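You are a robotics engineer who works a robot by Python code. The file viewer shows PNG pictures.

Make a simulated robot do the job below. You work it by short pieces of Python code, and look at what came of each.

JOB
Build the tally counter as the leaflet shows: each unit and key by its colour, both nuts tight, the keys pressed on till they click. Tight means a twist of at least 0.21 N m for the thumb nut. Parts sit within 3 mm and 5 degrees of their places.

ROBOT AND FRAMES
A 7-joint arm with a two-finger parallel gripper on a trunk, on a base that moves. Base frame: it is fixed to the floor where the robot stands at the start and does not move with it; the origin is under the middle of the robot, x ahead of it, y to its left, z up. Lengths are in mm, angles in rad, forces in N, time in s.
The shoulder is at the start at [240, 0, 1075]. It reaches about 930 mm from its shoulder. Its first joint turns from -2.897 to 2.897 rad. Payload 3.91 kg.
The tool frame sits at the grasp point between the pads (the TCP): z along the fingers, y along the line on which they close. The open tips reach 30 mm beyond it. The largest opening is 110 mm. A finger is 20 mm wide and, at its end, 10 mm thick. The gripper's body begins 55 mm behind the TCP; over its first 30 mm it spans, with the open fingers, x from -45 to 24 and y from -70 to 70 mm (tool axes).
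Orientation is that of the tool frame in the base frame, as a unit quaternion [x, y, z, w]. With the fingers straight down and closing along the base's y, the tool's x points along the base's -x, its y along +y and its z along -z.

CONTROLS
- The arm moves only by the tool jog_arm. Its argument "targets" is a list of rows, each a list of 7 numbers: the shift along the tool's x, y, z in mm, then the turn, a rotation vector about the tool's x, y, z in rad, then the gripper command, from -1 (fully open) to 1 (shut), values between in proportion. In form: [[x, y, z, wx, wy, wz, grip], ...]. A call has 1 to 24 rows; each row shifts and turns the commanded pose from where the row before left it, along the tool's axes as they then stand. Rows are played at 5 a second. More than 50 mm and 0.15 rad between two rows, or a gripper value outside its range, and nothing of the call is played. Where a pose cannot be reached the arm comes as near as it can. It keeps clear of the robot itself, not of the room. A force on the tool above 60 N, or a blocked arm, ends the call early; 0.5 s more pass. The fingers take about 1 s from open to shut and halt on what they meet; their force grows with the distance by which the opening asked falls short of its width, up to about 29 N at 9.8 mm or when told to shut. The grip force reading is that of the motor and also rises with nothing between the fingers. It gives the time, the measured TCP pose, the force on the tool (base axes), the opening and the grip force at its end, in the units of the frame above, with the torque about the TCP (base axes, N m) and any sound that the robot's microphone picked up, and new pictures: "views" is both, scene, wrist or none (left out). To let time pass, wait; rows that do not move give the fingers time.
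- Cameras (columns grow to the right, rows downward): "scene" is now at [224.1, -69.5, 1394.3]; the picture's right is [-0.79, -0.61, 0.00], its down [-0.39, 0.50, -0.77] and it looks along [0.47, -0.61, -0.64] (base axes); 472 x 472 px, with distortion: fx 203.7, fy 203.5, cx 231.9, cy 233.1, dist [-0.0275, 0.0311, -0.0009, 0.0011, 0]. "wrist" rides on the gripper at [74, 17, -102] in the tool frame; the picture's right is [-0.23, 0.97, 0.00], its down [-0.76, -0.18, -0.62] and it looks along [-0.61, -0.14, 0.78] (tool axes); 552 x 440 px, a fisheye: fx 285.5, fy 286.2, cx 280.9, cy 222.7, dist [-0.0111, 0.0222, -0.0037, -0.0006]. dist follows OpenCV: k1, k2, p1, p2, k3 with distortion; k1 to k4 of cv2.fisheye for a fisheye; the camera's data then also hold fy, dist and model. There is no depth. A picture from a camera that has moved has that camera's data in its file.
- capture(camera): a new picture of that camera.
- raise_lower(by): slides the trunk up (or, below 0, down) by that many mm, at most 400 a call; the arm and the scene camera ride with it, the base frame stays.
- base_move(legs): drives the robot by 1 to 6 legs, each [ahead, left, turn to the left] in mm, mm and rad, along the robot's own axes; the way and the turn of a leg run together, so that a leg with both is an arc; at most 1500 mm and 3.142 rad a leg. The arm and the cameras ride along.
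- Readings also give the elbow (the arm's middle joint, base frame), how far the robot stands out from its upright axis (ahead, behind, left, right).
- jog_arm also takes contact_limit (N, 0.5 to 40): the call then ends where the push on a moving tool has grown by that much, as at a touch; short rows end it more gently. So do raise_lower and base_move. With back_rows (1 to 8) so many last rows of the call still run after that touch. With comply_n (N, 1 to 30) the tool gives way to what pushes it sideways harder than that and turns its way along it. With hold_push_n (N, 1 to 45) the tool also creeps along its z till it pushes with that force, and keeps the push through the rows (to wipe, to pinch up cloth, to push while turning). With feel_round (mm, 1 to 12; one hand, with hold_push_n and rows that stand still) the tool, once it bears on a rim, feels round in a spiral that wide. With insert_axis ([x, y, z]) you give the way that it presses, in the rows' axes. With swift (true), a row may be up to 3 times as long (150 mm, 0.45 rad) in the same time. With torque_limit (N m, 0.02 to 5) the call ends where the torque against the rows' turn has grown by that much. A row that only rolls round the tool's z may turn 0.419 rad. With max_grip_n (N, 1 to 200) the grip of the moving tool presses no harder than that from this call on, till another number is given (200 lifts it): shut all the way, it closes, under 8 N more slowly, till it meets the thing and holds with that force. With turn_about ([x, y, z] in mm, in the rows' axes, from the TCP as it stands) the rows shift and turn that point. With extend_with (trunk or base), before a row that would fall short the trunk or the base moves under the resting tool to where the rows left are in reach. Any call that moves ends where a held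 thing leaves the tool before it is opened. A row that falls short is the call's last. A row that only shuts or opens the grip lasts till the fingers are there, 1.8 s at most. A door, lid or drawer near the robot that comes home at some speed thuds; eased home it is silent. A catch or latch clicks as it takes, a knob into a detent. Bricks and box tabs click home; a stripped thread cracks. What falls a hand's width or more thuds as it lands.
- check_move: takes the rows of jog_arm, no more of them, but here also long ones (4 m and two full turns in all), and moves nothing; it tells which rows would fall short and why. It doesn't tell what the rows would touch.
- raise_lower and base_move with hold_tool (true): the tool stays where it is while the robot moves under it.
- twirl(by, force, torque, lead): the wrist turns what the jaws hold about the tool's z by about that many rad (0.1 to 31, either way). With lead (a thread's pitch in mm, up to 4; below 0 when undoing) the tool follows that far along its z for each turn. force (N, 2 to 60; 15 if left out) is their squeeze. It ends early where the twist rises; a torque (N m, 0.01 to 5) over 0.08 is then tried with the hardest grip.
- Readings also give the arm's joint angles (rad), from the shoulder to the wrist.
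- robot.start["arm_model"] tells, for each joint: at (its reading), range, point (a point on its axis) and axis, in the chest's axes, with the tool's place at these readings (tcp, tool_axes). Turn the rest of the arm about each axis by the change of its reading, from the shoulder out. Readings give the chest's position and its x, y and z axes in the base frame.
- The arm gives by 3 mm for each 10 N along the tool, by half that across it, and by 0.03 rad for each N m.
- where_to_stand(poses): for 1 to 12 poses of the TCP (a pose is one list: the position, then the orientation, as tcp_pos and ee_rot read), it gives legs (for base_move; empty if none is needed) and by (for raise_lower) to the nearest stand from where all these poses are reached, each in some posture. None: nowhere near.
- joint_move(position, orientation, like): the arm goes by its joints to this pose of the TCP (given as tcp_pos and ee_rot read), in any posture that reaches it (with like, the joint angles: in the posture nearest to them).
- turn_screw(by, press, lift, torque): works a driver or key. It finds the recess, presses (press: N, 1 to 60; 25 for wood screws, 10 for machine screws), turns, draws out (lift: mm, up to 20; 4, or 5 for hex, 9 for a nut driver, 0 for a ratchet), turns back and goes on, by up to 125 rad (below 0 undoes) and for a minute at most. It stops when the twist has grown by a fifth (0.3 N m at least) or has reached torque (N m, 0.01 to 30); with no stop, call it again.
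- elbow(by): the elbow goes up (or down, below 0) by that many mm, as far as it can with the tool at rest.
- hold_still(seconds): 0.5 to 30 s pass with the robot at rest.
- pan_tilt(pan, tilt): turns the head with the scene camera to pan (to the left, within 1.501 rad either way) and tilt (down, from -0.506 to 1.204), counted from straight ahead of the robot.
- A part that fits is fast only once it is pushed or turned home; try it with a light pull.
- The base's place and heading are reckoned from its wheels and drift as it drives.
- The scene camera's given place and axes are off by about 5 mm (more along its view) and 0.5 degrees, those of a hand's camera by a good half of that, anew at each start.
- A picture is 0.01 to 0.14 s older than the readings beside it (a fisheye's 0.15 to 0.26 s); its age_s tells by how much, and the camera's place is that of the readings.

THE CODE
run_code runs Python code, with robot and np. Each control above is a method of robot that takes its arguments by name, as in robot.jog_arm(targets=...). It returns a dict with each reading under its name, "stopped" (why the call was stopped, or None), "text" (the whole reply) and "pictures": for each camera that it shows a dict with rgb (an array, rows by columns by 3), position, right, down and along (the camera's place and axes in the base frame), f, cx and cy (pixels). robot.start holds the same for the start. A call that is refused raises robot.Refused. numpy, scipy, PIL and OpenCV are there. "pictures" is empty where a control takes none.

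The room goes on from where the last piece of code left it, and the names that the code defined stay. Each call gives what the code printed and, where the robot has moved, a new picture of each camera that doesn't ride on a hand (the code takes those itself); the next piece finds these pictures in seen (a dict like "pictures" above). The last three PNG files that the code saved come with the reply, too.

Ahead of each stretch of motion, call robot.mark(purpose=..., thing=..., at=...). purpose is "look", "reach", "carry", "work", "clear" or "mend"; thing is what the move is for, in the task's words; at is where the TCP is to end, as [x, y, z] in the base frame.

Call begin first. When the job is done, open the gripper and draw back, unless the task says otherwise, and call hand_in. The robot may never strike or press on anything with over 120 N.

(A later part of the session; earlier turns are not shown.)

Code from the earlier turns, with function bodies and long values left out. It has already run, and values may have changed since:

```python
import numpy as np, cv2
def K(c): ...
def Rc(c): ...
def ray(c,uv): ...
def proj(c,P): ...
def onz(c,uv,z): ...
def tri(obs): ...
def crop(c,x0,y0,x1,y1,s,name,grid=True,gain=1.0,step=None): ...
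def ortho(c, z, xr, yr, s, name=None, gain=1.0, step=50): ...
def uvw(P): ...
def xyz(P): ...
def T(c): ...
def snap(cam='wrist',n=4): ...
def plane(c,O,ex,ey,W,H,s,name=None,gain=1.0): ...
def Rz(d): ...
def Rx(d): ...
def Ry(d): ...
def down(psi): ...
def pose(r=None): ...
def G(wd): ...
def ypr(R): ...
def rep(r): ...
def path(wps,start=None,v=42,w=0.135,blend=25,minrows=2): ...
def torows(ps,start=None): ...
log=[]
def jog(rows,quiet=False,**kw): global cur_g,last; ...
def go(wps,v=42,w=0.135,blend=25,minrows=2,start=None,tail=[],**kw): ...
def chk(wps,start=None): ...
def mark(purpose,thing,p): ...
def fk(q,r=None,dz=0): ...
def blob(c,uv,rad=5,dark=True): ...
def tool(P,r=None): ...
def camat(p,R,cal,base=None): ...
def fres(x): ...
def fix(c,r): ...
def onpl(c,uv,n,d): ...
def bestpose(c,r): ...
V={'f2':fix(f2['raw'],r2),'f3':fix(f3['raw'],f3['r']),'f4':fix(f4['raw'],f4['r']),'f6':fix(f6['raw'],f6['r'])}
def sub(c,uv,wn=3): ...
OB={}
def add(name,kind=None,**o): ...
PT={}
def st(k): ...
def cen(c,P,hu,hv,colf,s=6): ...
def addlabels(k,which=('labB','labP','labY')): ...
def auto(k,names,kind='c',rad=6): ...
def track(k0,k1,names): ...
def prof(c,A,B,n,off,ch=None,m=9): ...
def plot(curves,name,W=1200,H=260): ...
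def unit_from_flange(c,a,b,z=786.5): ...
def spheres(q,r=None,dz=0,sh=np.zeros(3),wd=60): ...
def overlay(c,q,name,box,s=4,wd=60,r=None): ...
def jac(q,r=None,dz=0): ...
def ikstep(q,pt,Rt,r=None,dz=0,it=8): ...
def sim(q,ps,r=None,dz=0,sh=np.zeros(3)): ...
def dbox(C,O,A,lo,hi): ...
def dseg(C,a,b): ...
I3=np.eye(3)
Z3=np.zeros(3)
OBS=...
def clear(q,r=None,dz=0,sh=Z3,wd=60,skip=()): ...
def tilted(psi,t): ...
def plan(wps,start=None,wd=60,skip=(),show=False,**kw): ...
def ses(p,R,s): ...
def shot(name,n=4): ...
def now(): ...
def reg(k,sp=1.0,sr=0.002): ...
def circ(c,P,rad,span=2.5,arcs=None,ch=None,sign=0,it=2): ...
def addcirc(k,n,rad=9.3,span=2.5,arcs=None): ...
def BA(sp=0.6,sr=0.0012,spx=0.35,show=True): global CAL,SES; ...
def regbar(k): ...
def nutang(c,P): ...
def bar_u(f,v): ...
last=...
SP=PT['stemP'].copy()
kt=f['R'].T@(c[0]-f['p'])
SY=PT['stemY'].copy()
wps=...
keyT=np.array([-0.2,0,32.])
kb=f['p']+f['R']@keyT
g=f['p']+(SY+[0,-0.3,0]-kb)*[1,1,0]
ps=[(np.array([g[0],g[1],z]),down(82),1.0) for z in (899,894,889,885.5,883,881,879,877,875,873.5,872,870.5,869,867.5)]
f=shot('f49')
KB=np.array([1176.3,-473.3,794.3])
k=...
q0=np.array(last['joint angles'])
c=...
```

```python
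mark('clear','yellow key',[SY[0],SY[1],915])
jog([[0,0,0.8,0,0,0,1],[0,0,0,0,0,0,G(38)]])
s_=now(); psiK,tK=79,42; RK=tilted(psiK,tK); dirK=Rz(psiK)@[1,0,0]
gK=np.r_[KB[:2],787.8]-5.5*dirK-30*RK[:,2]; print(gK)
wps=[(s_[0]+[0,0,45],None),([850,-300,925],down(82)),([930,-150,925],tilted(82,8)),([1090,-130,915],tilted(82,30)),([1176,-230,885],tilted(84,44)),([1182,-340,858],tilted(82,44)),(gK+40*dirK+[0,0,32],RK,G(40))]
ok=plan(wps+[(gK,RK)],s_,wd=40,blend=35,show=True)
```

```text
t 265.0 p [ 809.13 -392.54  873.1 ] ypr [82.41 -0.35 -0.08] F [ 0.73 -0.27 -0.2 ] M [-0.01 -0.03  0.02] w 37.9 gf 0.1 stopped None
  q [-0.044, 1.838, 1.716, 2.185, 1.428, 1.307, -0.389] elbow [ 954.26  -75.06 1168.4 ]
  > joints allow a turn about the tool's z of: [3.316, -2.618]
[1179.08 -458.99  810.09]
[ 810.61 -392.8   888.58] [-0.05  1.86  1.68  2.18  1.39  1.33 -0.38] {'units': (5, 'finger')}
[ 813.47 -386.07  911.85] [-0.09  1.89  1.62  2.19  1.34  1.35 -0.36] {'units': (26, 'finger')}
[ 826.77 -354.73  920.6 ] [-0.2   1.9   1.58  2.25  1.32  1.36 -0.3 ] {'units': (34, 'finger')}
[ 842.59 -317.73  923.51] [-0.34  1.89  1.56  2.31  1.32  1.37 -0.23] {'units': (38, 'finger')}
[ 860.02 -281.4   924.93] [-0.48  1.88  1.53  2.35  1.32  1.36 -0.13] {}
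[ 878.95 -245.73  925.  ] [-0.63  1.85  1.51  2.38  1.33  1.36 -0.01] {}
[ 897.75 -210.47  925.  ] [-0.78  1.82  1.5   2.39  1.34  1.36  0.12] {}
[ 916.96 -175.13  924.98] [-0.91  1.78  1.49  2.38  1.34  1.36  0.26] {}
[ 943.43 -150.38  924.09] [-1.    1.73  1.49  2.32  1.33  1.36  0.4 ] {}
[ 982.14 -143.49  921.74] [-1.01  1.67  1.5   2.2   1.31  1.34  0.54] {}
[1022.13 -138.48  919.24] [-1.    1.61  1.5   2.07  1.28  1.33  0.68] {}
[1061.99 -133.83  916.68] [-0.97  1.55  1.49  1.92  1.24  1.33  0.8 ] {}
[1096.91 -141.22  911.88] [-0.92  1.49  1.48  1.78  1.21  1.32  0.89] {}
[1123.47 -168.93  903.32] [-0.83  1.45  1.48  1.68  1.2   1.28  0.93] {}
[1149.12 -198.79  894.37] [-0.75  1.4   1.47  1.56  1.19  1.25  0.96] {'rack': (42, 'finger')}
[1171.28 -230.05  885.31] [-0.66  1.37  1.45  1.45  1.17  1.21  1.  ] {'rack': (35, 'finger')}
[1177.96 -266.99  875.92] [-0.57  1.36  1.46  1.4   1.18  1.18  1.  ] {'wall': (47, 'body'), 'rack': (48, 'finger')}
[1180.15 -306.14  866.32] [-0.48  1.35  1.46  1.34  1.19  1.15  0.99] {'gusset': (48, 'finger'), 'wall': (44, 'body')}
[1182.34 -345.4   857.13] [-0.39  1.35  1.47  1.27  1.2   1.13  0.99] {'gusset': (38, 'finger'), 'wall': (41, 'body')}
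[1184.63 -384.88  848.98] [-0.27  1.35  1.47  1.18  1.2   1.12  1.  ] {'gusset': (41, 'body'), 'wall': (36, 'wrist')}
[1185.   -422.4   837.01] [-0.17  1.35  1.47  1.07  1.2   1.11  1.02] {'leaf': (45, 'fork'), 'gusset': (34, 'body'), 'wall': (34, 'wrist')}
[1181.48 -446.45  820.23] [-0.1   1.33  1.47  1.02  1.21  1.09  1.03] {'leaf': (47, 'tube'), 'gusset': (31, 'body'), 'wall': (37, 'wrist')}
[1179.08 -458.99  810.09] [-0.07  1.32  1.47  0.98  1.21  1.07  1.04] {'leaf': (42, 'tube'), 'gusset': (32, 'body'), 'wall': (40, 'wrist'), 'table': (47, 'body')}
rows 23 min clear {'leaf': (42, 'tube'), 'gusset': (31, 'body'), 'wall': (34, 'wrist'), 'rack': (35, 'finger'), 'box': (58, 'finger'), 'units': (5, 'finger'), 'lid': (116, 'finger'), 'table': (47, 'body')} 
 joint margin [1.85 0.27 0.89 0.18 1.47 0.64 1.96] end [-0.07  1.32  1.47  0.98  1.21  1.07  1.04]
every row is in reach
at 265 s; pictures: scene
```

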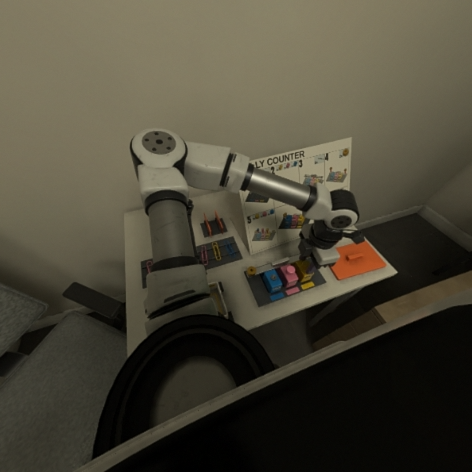

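```python
mark('reach','blue key',gK)
go(wps,start=s_,blend=35,tail=[[0,0,0,0,0,0,G(40)]]*2)
print(clear(last['joint angles'],wd=40))
f=shot('f50')
crop(f,0,0,552,440,2,'a.png',gain=1.6)
ortho(f,794.3,(1145,1210),(-505,-440),10,'b.png',1.8,10)
print(circ(f,KB,11.6,2,it=3))
```

```text
t 269.9 p [1185.85 -422.41  842.5 ] ypr [78.68 42.12 -0.08] F [-0.09 -0.03  0.4 ] M [ 0.01 -0.01  0.03] w 37.9 gf 0.1 stopped None
  q [-0.164, 1.354, 1.45, 1.065, 1.206, 1.133, 1.03] elbow [ 956.33  -34.13 1002.5 ]
  > mean force: [0.07, -0.13, -0.33]
  > joints allow a turn about the tool's z of: [1.92, -4.538]
  err [-0.86 -2.69  0.41] [-0.13 -0.04 -0.27] rows 23
{'leaf': (45, 'fork'), 'gusset': (38, 'body'), 'wall': (32, 'wrist'), 'rack': (100, 'body'), 'box': (103, 'elbow'), 'units': (204, 'elbow'), 'lid': (294, 'finger'), 'table': (79, 'body')}
f50 [1185.85 -422.59  842.12] [78.78 42.09 -0.01]
(array([1175.7 , -473.57,  794.3 ]), np.float64(11.399156026405477), np.float64(0.18554757436556102))
at 270 s; pictures: scene, a.png, b.png
```

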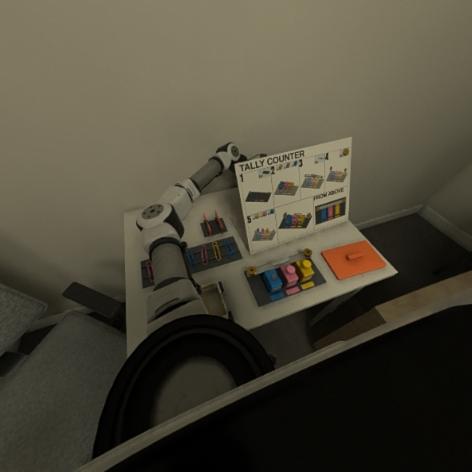

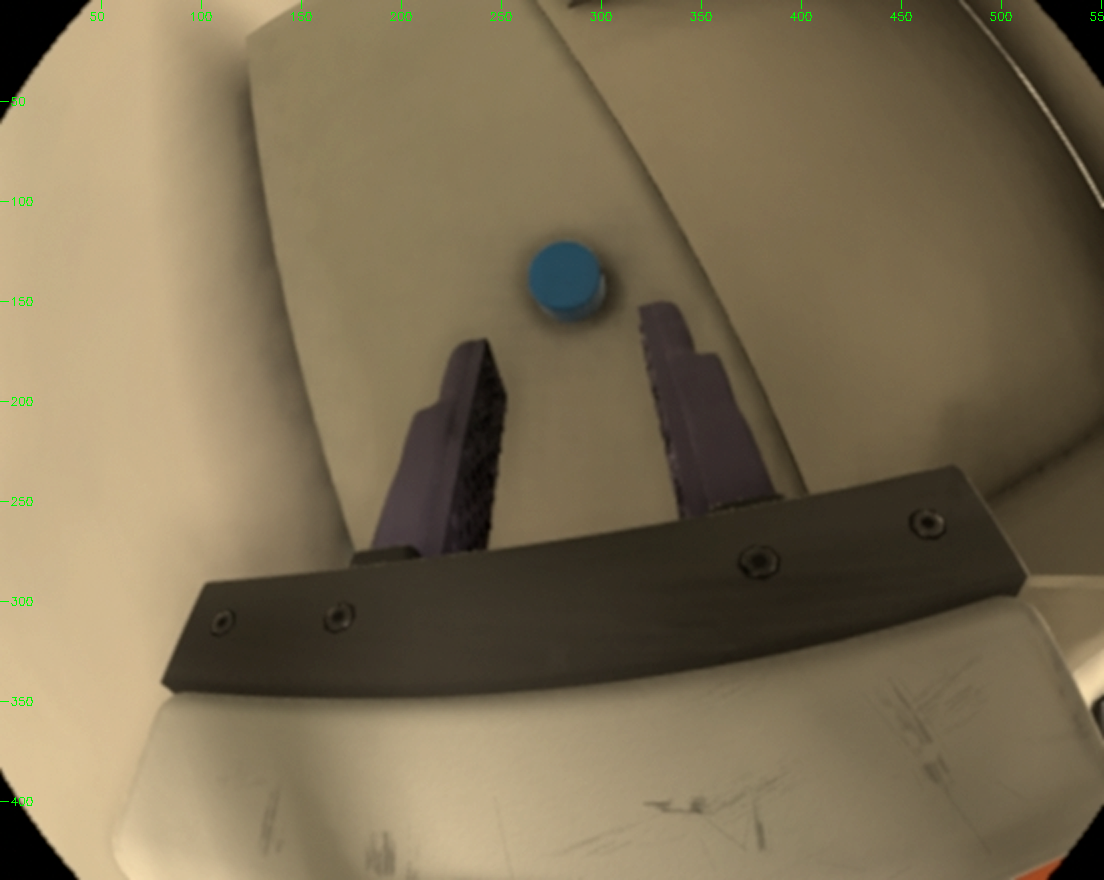

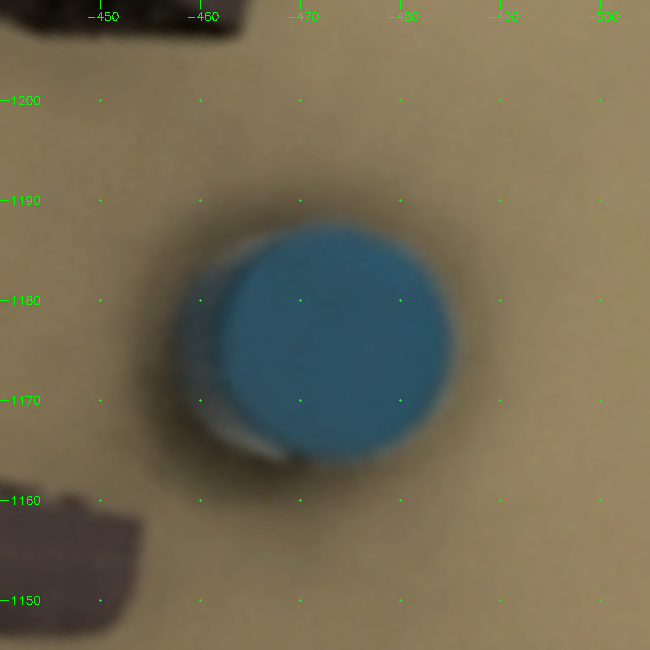

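```python
KB=np.array([1175.7,-473.6,794.3]); gK=np.r_[KB[:2],788.2]-5.5*dirK-30*RK[:,2]
r=go([(gK,RK,G(38))],start=st('f50'),v=12,contact_limit=6)
if not r['stopped']:
    jog([[0,0,0,0,0,0,1]])
f=shot('f51')
crop(f,200,100,380,250,6,'a.png',gain=2)
ortho(f,794.3,(1145,1210),(-505,-440),10,'b.png',1.8,10)
c=circ(f,KB,11.6,2,it=3); print(c,f['p']+f['R']@[-10,0,30],clear(last['joint angles'],wd=24))
```

```text
t 272.3 p [1178.41 -458.35  811.1 ] ypr [78.61 42.08 -0.11] F [-1.05  0.58  0.1 ] M [-0.    0.04  0.  ] w 37.9 gf 0.0 stopped None
  q [-0.072, 1.319, 1.461, 0.984, 1.222, 1.084, 1.045] elbow [956.2  -65.26 991.9 ]
  > joints allow a turn about the tool's z of: [1.92, -4.538]
  err [-0.07  0.94  0.61] [-0.1  -0.06 -0.32] rows 6
t 273.3 p [1178.13 -458.45  811.1 ] ypr [78.81 42.1  -0.03] F [ 0.41  0.04 -0.1 ] M [-0.01 -0.04  0.01] w 22.8 gf 28.4 stopped None
  q [-0.073, 1.318, 1.463, 0.99, 1.223, 1.079, 1.038] elbow [956.2  -65.26 991.9 ]
  > mean force: [0.2, 0.06, -0.06]
  > joints allow a turn about the tool's z of: [1.92, -4.538]
f51 [1178.22 -459.3   811.12] [79.01 42.09  0.07]
(array([1175.73, -473.03,  794.3 ]), np.float64(11.825608640890094), np.float64(0.36955326589991433)) [1175.77 -471.75  782.15] {'leaf': (42, 'tube'), 'gusset': (31, 'body'), 'wall': (40, 'wrist'), 'rack': (95, 'fore0'), 'box': (90, 'elbow'), 'units': (172, 'elbow'), 'lid': (282, 'body'), 'table': (47, 'body')}
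at 273 s; pictures: scene, a.png, b.png
```

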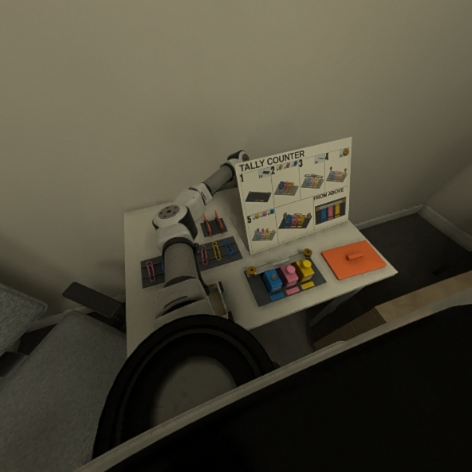

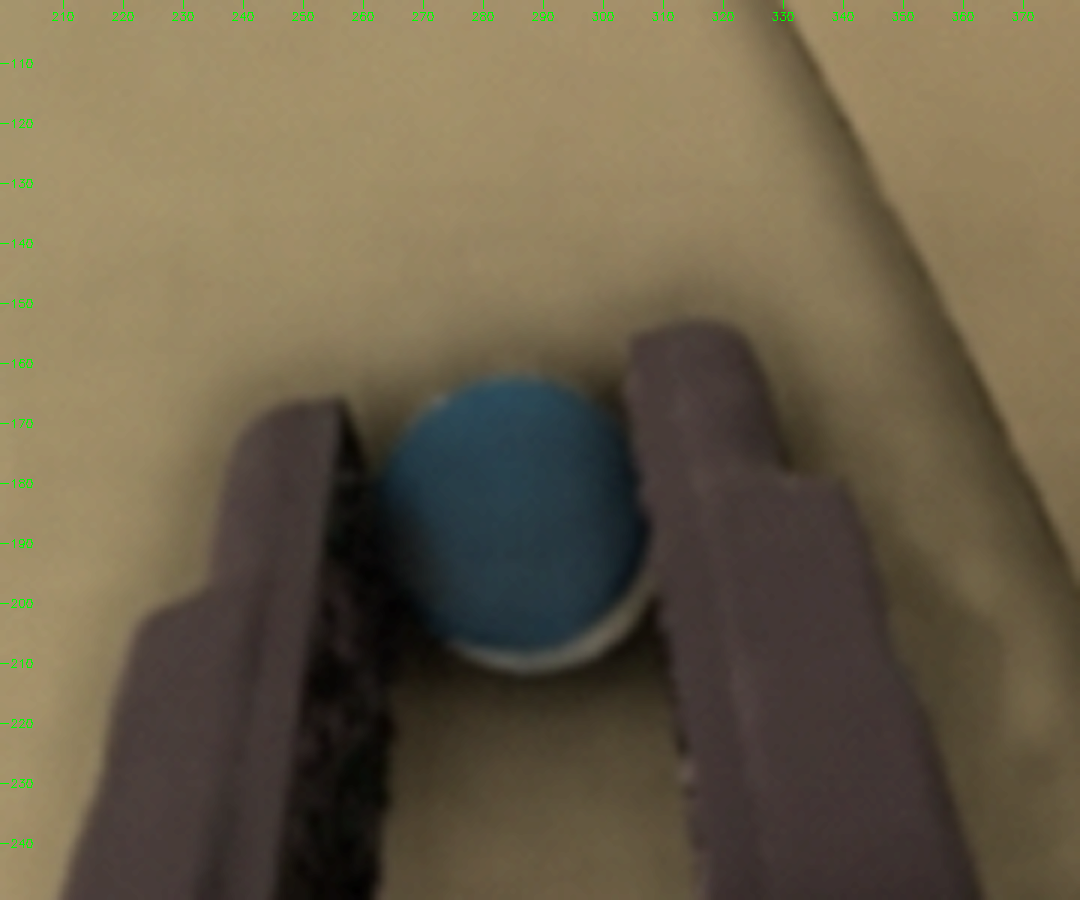

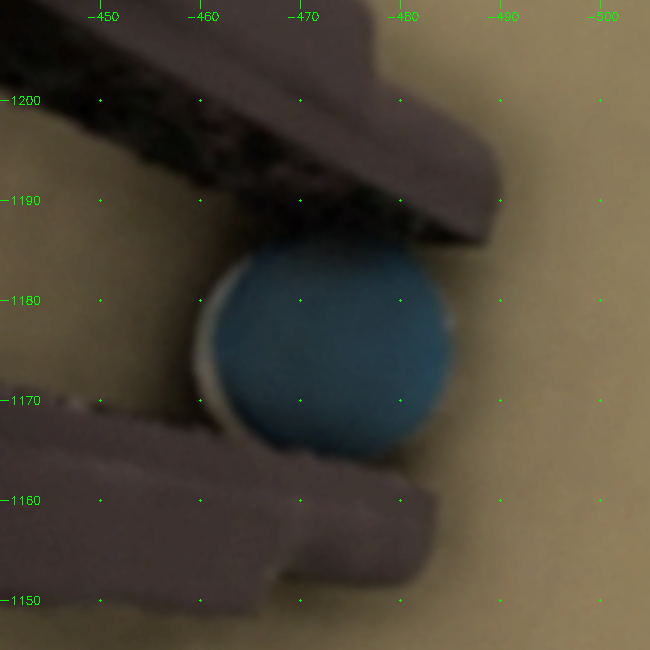

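```python
f=V['f51']; kbT=f['R'].T@(np.array([1175.5,-473.5,778.3])-f['p']); upK=f['R'].T@[0,0,1]; print(kbT,upK)
SB=PT['stemB'].copy(); RB=tilted(38,42.1); dB=Rz(38)@[1,0,0]; gB=SB-RB@kbT; print(gB)
p=f['p']
wps=[(p+22*dirK+[0,0,26],None),([1182,-340,858],tilted(81,43)),([1174,-230,888],tilted(80,43)),([1070,-125,918],tilted(66,42)),([905,-175,922],tilted(45,42)),(gB+60*dB+[0,0,45],RB),(gB+24*dB+[0,0,24],RB)]
ok=plan(wps+[(gB+[0,0,18],RB),(gB,RB)],st('f51'),wd=24,blend=30,show=True)
```

```text
[-11.27  -0.08  34.04] [ 0.67  0.   -0.74]
[ 820.88 -278.98  871.81]
[1180.1  -448.79  822.95] [-0.1   1.33  1.46  1.02  1.22  1.09  1.03] {'leaf': (45, 'tube'), 'gusset': (31, 'body'), 'wall': (38, 'wrist')}
[1182.14 -425.27  838.66] [-0.17  1.35  1.46  1.08  1.22  1.11  1.01] {'leaf': (43, 'fork'), 'gusset': (32, 'body'), 'wall': (36, 'wrist')}
[1182.2  -386.83  847.99] [-0.27  1.35  1.46  1.18  1.21  1.13  1.  ] {'gusset': (38, 'body'), 'wall': (38, 'wrist')}
[1181.85 -347.83  856.49] [-0.37  1.35  1.46  1.26  1.21  1.15  0.99] {'gusset': (45, 'finger'), 'wall': (40, 'wrist')}
[1179.73 -308.89  866.49] [-0.46  1.35  1.45  1.32  1.19  1.18  1.01] {'wall': (42, 'body')}
[1176.94 -270.46  876.97] [-0.54  1.36  1.44  1.36  1.17  1.23  1.04] {'wall': (45, 'body')}
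[1171.06 -233.36  887.13] [-0.62  1.37  1.43  1.4   1.15  1.28  1.07] {'rack': (38, 'finger')}
[1147.9  -203.68  895.52] [-0.71  1.37  1.43  1.49  1.13  1.33  1.1 ] {'rack': (44, 'finger')}
[1120.13 -175.61  903.54] [-0.79  1.37  1.42  1.57  1.11  1.39  1.14] {}
[1092.57 -147.89  911.47] [-0.87  1.37  1.42  1.65  1.08  1.45  1.18] {}
[1062.32 -130.11  917.63] [-0.94  1.37  1.41  1.74  1.06  1.51  1.21] {}
[1024.59 -138.76  919.1 ] [-0.98  1.36  1.42  1.85  1.05  1.52  1.21] {}
[ 986.39 -150.34  920.03] [-1.    1.35  1.43  1.95  1.04  1.53  1.2 ] {}
[ 948.19 -161.92  920.95] [-1.01  1.34  1.44  2.06  1.03  1.53  1.19] {}
[ 911.77 -175.67  921.54] [-1.    1.34  1.45  2.15  1.02  1.52  1.17] {}
[ 888.16 -205.7   919.62] [-0.93  1.34  1.46  2.19  1.03  1.49  1.14] {}
[ 867.92 -238.81  914.67] [-0.84  1.33  1.48  2.22  1.05  1.45  1.09] {}
[ 841.87 -262.57  898.55] [-0.79  1.32  1.53  2.27  1.12  1.38  1.03] {'units': (39, 'finger')}
[ 824.7  -275.99  884.18] [-0.77  1.3   1.57  2.3   1.17  1.33  1.  ] {'units': (23, 'finger')}
[ 820.88 -278.98  871.81] [-0.77  1.29  1.61  2.3   1.2   1.31  1.  ] {'units': (12, 'finger')}
rows 20 min clear {'leaf': (43, 'fork'), 'gusset': (31, 'body'), 'wall': (36, 'wrist'), 'rack': (38, 'finger'), 'box': (59, 'finger'), 'units': (12, 'finger'), 'lid': (195, 'finger'), 'table': (59, 'body')} 
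 joint margin [1.85 0.8  0.96 0.26 1.64 0.48 1.79] end [-0.77  1.29  1.61  2.3   1.2   1.31  1.  ]
every row is in reach
at 273 s; pictures: scene
```

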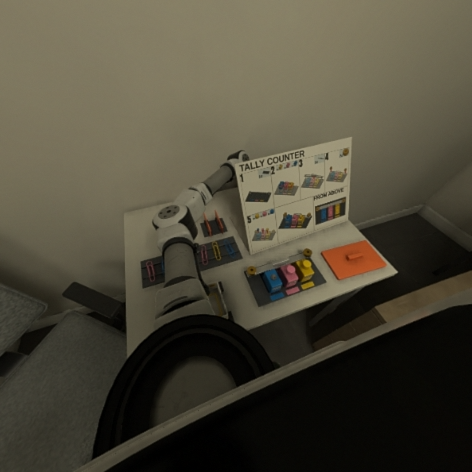

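```python
mark('carry','blue key',gB)
go(wps,start=st('f51'),blend=30,tail=[[0,0,0,0,0,0,1]]*3)
f=shot('f52')
crop(f,0,0,552,440,2,'a.png',gain=1.4)
ortho(f,839,(775,865),(-365,-245),10,'b.png',1.4,10)
cs=circ(f,SB,9.3,3,it=3); print(cs)
kt=f['p']+f['R']@(kbT+16*upK); print(kt,circ(f,kt,11.7,1.2),f['R']@upK)
```

```text
t 277.8 p [ 839.92 -262.21  896.5 ] ypr [37.95 42.32 -0.14] F [-0.63 -0.01  0.4 ] M [ 0.   -0.01  0.01] w 22.8 gf 28.3 stopped None
  q [-0.799, 1.307, 1.539, 2.274, 1.124, 1.374, 1.037] elbow [870.01 169.12 983.8 ]
  > mean force: [0.17, -0.16, -0.08]
  > joints allow a turn about the tool's z of: [2.094, -4.712]
  err [0.14 2.   0.69] [-0.22  0.12  0.04] rows 22
f52 [ 840.36 -263.55  896.1 ] [38.07 42.25 -0.06]
(array([ 807.82, -287.75,  839.  ]), np.float64(9.373236097810398), np.float64(0.09124526772069785))
[ 829.   -272.56  879.32] (array([ 829.28, -272.34,  879.32]), np.float64(11.895100091533932), np.float64(0.19563921648787108)) [0. 0. 1.]
at 278 s; pictures: scene, a.png, b.png
```

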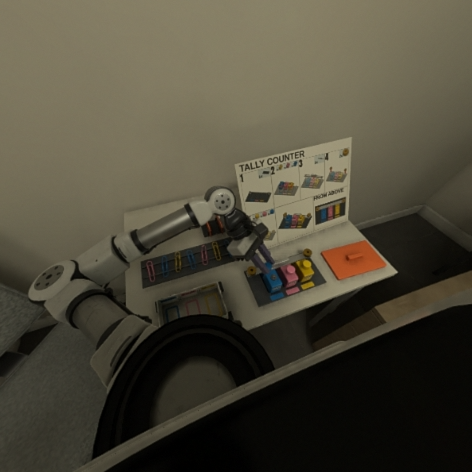

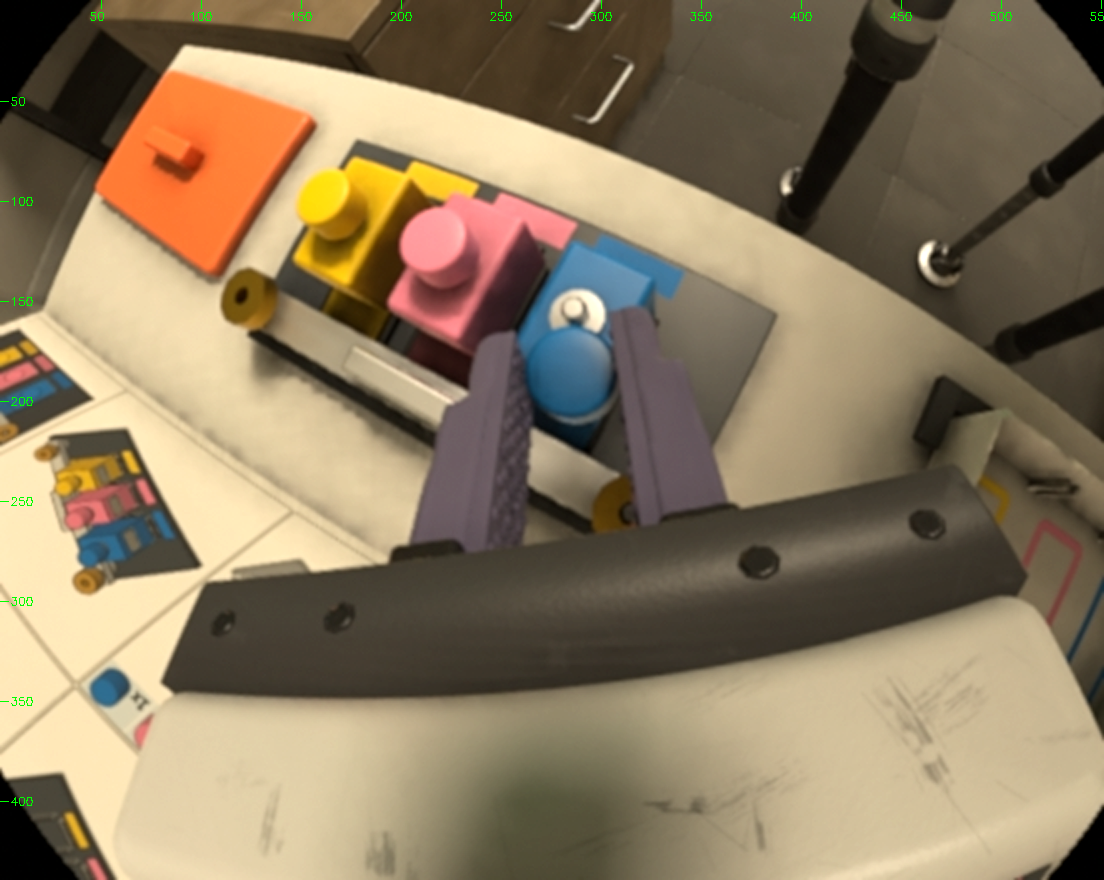

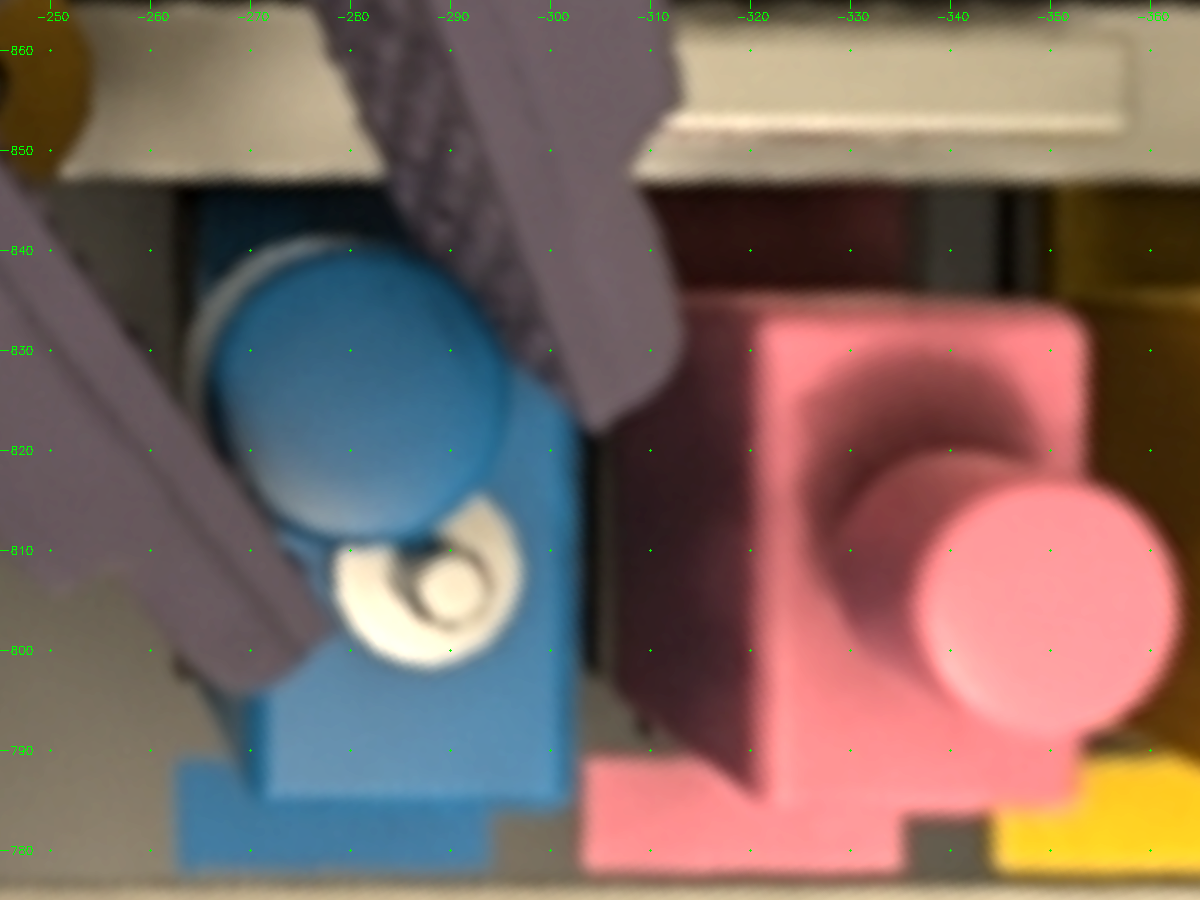

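```python
f=V['f52']; ref=circ(f,[808,-340.3,855.3],11.7,3,it=3); print(ref)
g=f['p']+np.array([-21.3,-15.3,0]); Rk=f['R']
go([([g[0],g[1],889.5],Rk)],start=st('f52'),v=12,tail=[[0,0,0,0,0,0,1]]*2)
f=shot('f53'); ref2=circ(f,[808,-340.3,855.3],11.7,3,it=3); print(ref2)
kb=f['p']+f['R']@kbT+[0.15,0.1,0]; stem=cs[0]+ref2[0]-ref[0]; print(kb,stem,stem-kb)
print(onz(V['f52'],sub(V['f52'],(388.5,157)),787.7),onz(f,sub(f,proj(f,PT['plFL']+[-1.5,0,0])),787.7))
crop(f,0,0,552,440,2,'a.png',gain=1.4)
```

```text
(array([ 807.79, -340.44,  855.3 ]), np.float64(11.937291677250041), np.float64(0.12689098108948205))
t 279.1 p [ 818.83 -277.84  888.7 ] ypr [37.92 42.18 -0.17] F [ 0.45 -0.37 -0.3 ] M [ 0.   -0.01  0.04] w 22.8 gf 29.1 stopped None
  q [-0.768, 1.299, 1.569, 2.321, 1.169, 1.321, 0.974] elbow [878.55 161.75 981.4 ]
  > mean force: [-0.26, 0.0, -0.48]
  > joints allow a turn about the tool's z of: [2.094, -4.712]
  err [-0.23  1.01 -0.8 ] [-0.02 -0.1  -0.08] rows 6
f53 [ 818.47 -278.23  889.05] [38.07 42.25 -0.06]
(array([ 808.25, -339.93,  855.3 ]), np.float64(11.984266126369716), np.float64(0.12390549234429482))
[ 807.24 -287.19  856.27] [ 808.29 -287.24  839.  ] [  1.05  -0.05 -17.27]
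[ 757.48 -224.98  787.7 ] [ 758.   -224.56  787.7 ]
at 279 s; pictures: scene, a.png
```

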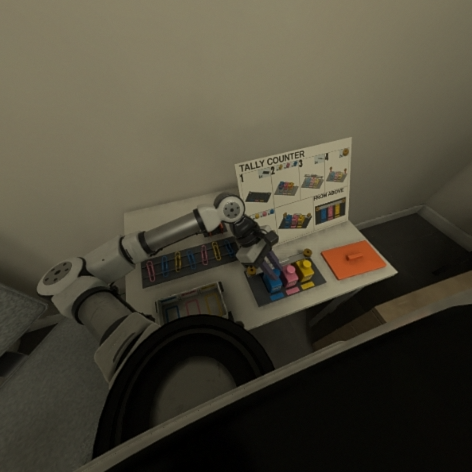

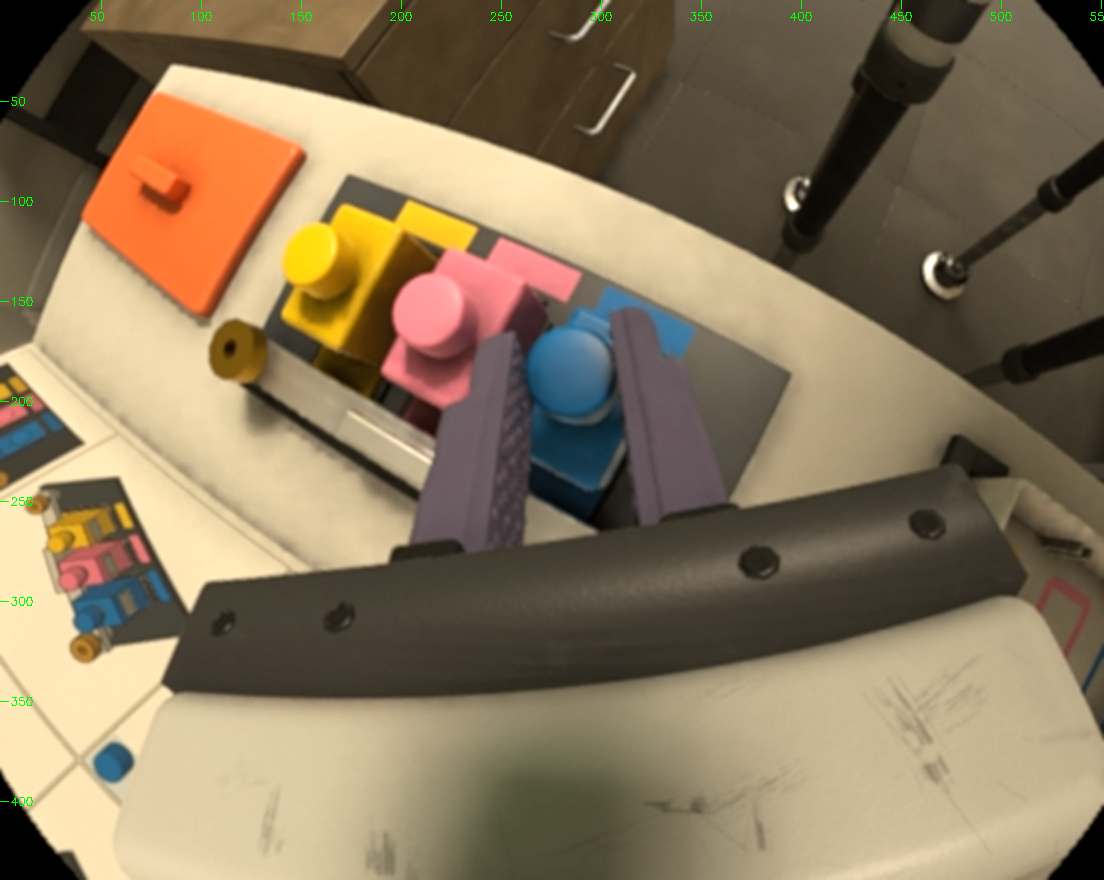

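```python
f=V['f53']; g=f['p']+[1.0,-0.05,0]
mark('work','blue key',[g[0],g[1],872])
ps=[(np.array([g[0],g[1],z]),f['R'],1.0) for z in (888,886,884,882,880,878,876,874.5,873,871.5,870,868.5)]
jog(torows(ps,st('f53')),contact_limit=10)
f=shot('f54')
print(circ(f,[808,-340.3,855.3],11.7,3,it=3),circ(f,[808.3,-287.3,855.3],11.7,1.5,it=3),f['p']+f['R']@kbT)
crop(f,0,0,552,440,2,'a.png',gain=1.4)
```

```text
t 282.4 p [ 819.97 -278.07  872.8 ] ypr [37.92 42.18 -0.17] F [-0.03  0.09  0.2 ] M [ 0.    0.   -0.01] w 22.8 gf 29.0 stopped stopped in row 12: the force on the tool changed by as much as was asked; the commanded pose now lies on the row's line, as far along as the tool got
  q [-0.777, 1.283, 1.611, 2.311, 1.204, 1.312, 0.998] elbow [870.65 161.28 973.9 ]
  > joints allow a turn about the tool's z of: [2.094, -4.712]
  > heard: snap
  > stopped in row 12: the force on the tool changed by as much as was asked; the commanded pose now lies on the row's line, as far along as the tool got
f54 [ 819.8  -278.76  872.96] [38.08 42.22 -0.1 ]
(array([ 808.22, -340.83,  855.3 ]), np.float64(11.930266761846585), np.float64(0.12249200185600895)) (array([ 809.38, -287.4 ,  855.3 ]), np.float64(11.852981279257872), np.float64(0.41280554539324754)) [ 808.45 -287.83  840.17]
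at 282 s; pictures: scene, a.png
```

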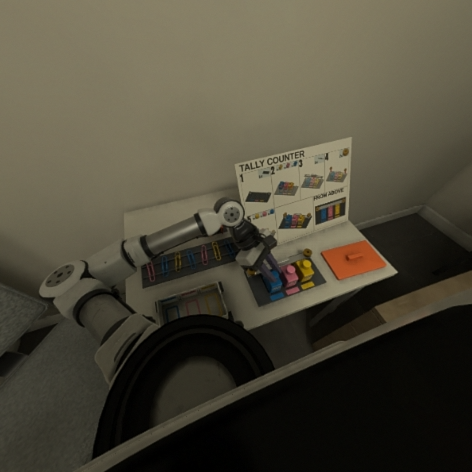

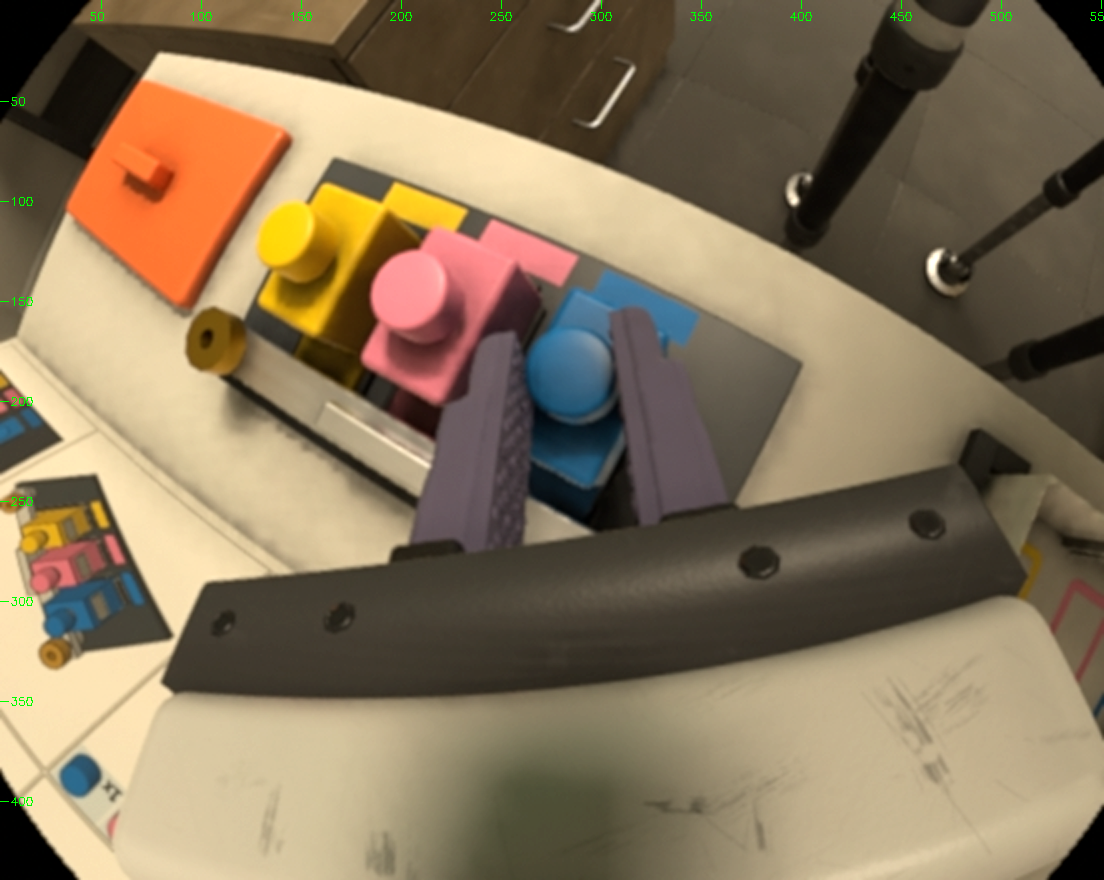

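```python
u_=[float(x) for x in upK]
jog([[0.55*u_[0],0,0.55*u_[2],0,0,0,1]]*2+[[0,0,0,0,0,0,1]]*3)
```

```text
t 283.4 p [ 819.57 -278.42  872.8 ] ypr [38.1  42.05  0.01] F [ 3.47  0.7  -2.4 ] M [ 0.04 -0.1   0.06] w 22.8 gf 28.9 stopped None
  q [-0.775, 1.285, 1.611, 2.313, 1.206, 1.311, 0.993] elbow [870.65 161.28 973.9 ]
  > mean force: [3.04, 0.38, -2.74]
  > joints allow a turn about the tool's z of: [2.094, -4.712]
at 283 s; pictures: scene
```

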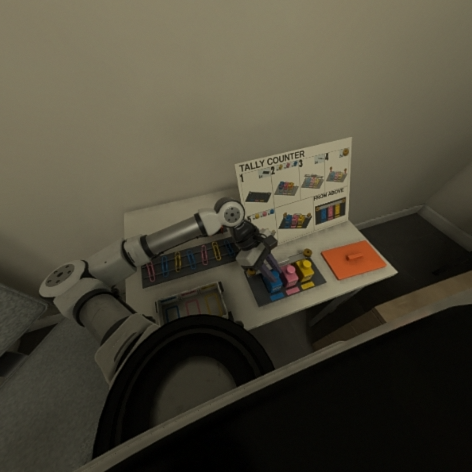

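```python
mark('clear','blue key',[860,-262,1000])
jog([[-0.8*u_[0],0,-0.8*u_[2],0,0,0,1],[0,0,0,0,0,0,G(37)]])
s_=now()
wps=[(s_[0]+20*dB+[0,0,45],None,G(40)),([860,-262,1000],tilted(15,20),G(110))]
if plan(wps,s_,wd=80,blend=25):
    go(wps,start=s_,blend=25,tail=[[0,0,0,0,0,0,-1]]*3)
f=shot('f55',6)
crop(f,0,0,552,440,2,'a.png',gain=1.4)
ortho(f,823,(735,905),(-480,-200),4.2,'b.png',1.5,50)
s_end=snap('scene',6); crop(s_end,110,125,410,345,4,'c.png',gain=1.5)
for n,P in(('blue',SB),('pink',SP),('yellow',SY)): print(n,circ(f,[P[0],P[1],855.5],11.8,2.5,it=3))
for P in([859.2,-242.5,823],[858,-438.6,823]): print('nut',circ(f,P,4.1,2.5,it=3))
print('plate corners',onz(f,sub(f,proj(f,PT['plFL'])),787),PT['plFL'])
print([ (r['time_s'],l) for r in log for l in r['text'].split('\n') if 'heard' in l])
```

```text
t 284.3 p [ 817.99 -276.97  872.5 ] ypr [38.1  42.05  0.01] F [-1.22  0.74  0.2 ] M [ 0.03 -0.01  0.03] w 36.8 gf 0.1 stopped None
  q [-0.778, 1.283, 1.613, 2.316, 1.208, 1.309, 0.993] elbow [870.65 161.28 973.9 ]
  > joints allow a turn about the tool's z of: [2.094, -4.712]
rows 7 min clear {'leaf': (71, 'body'), 'gusset': (128, 'body'), 'wall': (290, 'fore0'), 'rack': (145, 'body'), 'box': (71, 'body'), 'units': (16, 'finger'), 'lid': (186, 'finger'), 'table': (124, 'body')} 
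 joint margin [2.09 0.55 1.   0.26 1.7  0.34 1.83] end [-0.56  1.62  1.26  2.19  1.02  1.66  1.17]
every row is in reach
t 286.4 p [ 862.38 -260.63 1001.2 ] ypr [14.7  20.17 -0.04] F [ 0.03 -0.09 -0.5 ] M [-0.05 -0.01  0.  ] w 110.1 gf 0.0 stopped None
  q [-0.562, 1.614, 1.257, 2.189, 1.016, 1.67, 1.18] elbow [ 922.15  109.28 1104.5 ]
  > mean force: [0.3, -0.1, 0.03]
  > joints allow a turn about the tool's z of: [1.92, -4.538]
  err [2.38 1.37 1.2 ] [-0.07  0.15 -0.29] rows 10
f55 [ 862.73 -261.3  1001.04] [14.81 20.19 -0.08]
blue (array([ 809.93, -288.01,  855.5 ]), np.float64(12.564589486304158), np.float64(0.6593064702656406))
pink (array([ 808.7 , -339.43,  855.5 ]), np.float64(11.924356499084523), np.float64(0.2330363479108417))
yellow (array([ 808.87, -392.23,  855.5 ]), np.float64(12.046377269628099), np.float64(0.18394256251553553))
nut (array([ 858.22, -241.27,  823.  ]), np.float64(3.966920800007704), np.float64(0.0742956816792204))
nut (array([ 857.8 , -438.81,  823.  ]), np.float64(1.882984462271792), np.float64(0.06788481644892497))
plate corners [ 758.67 -224.49  787.  ] [ 759.34 -224.39  786.71]
[(245.3, 'heard: snap'), (262.7, 'heard: snap'), (282.4, 'heard: snap')]
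at 286 s; pictures: scene, a.png, b.png, c.png
```

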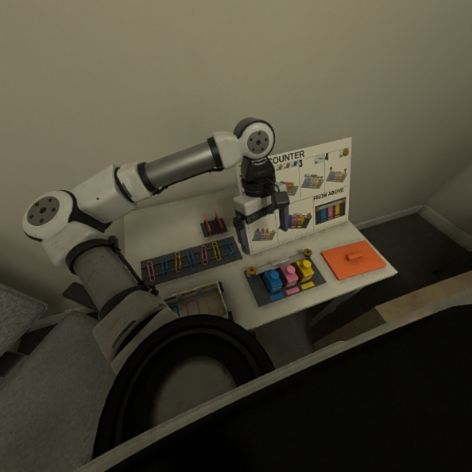

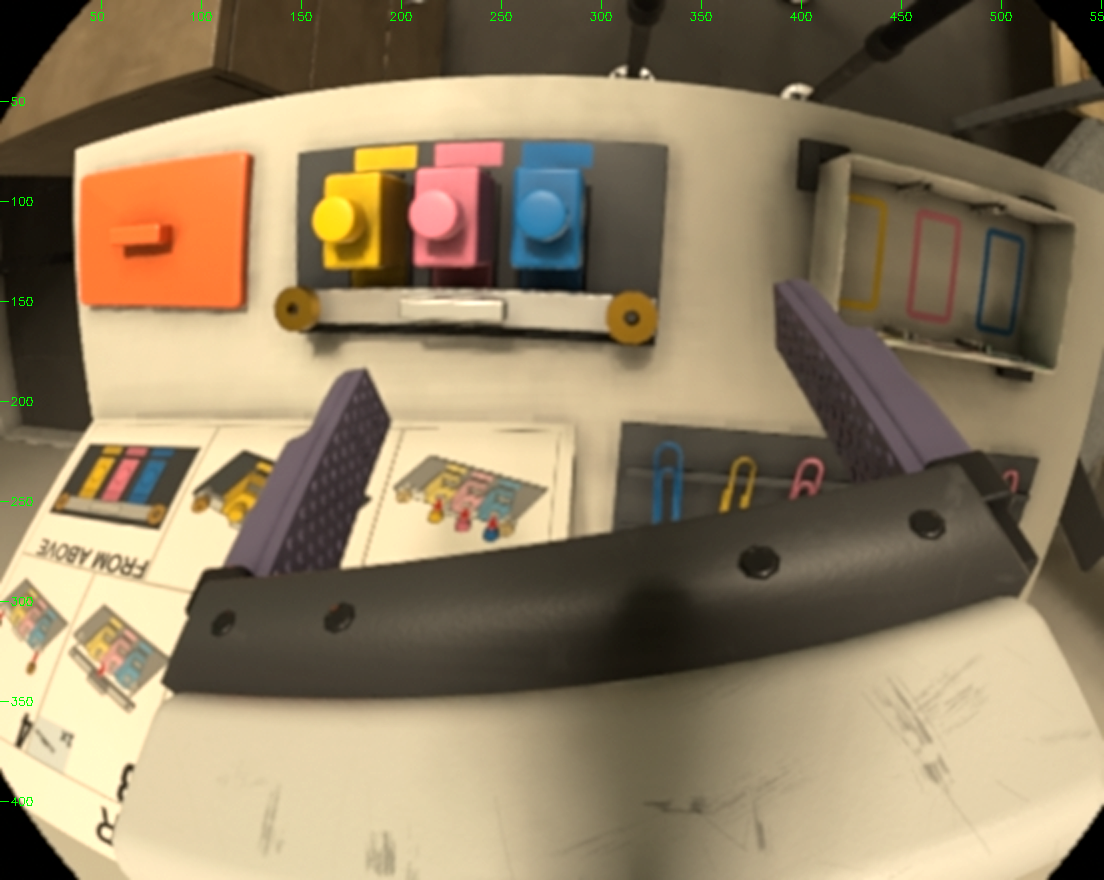

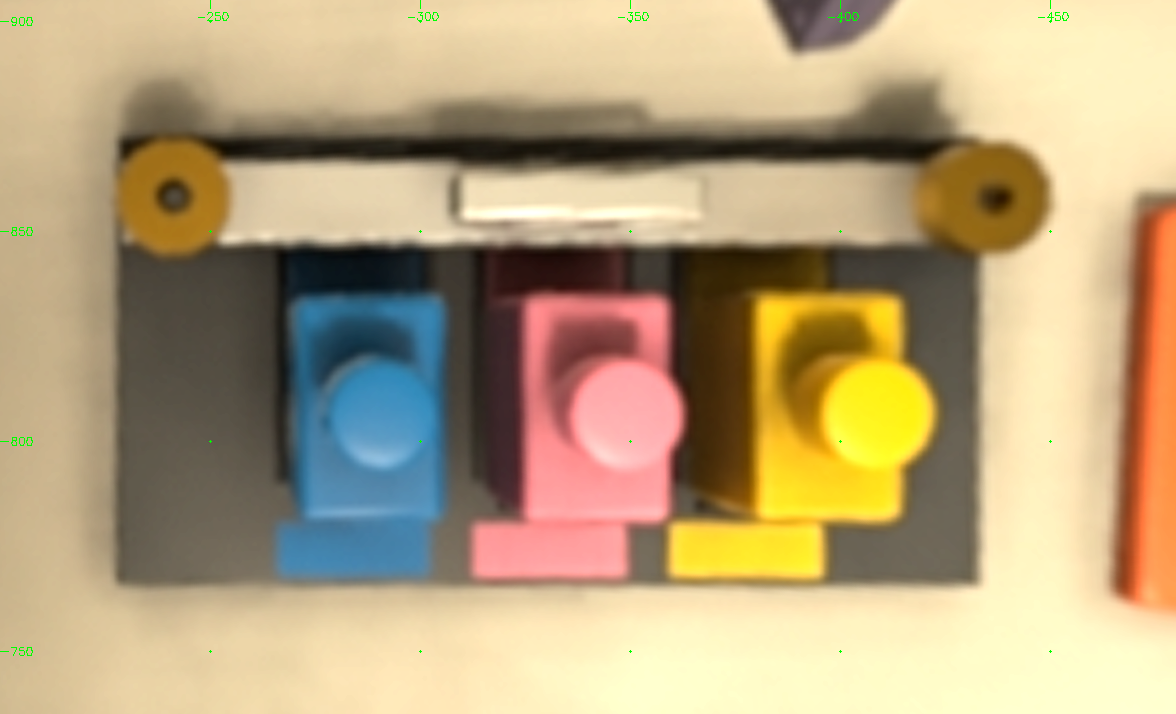

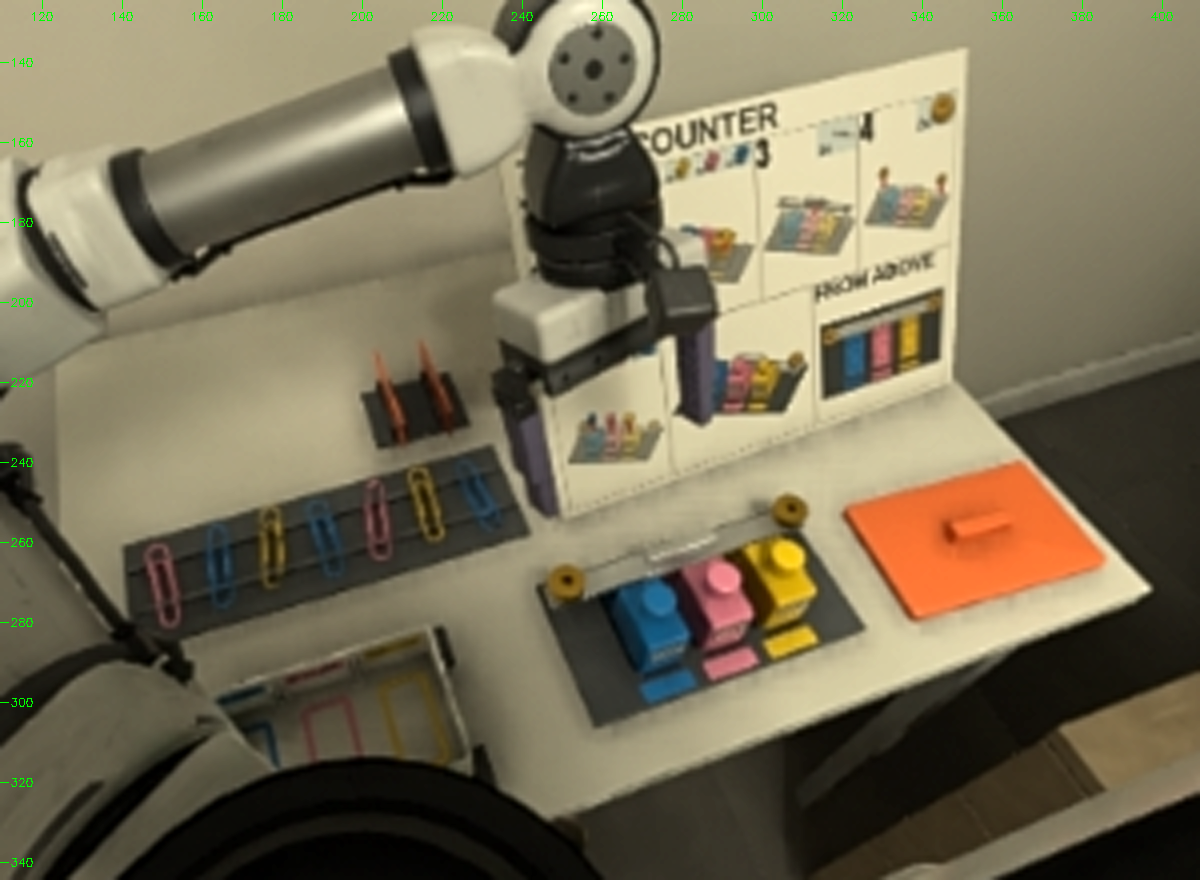

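Request:
hand_in()

```text
Handed in.
```

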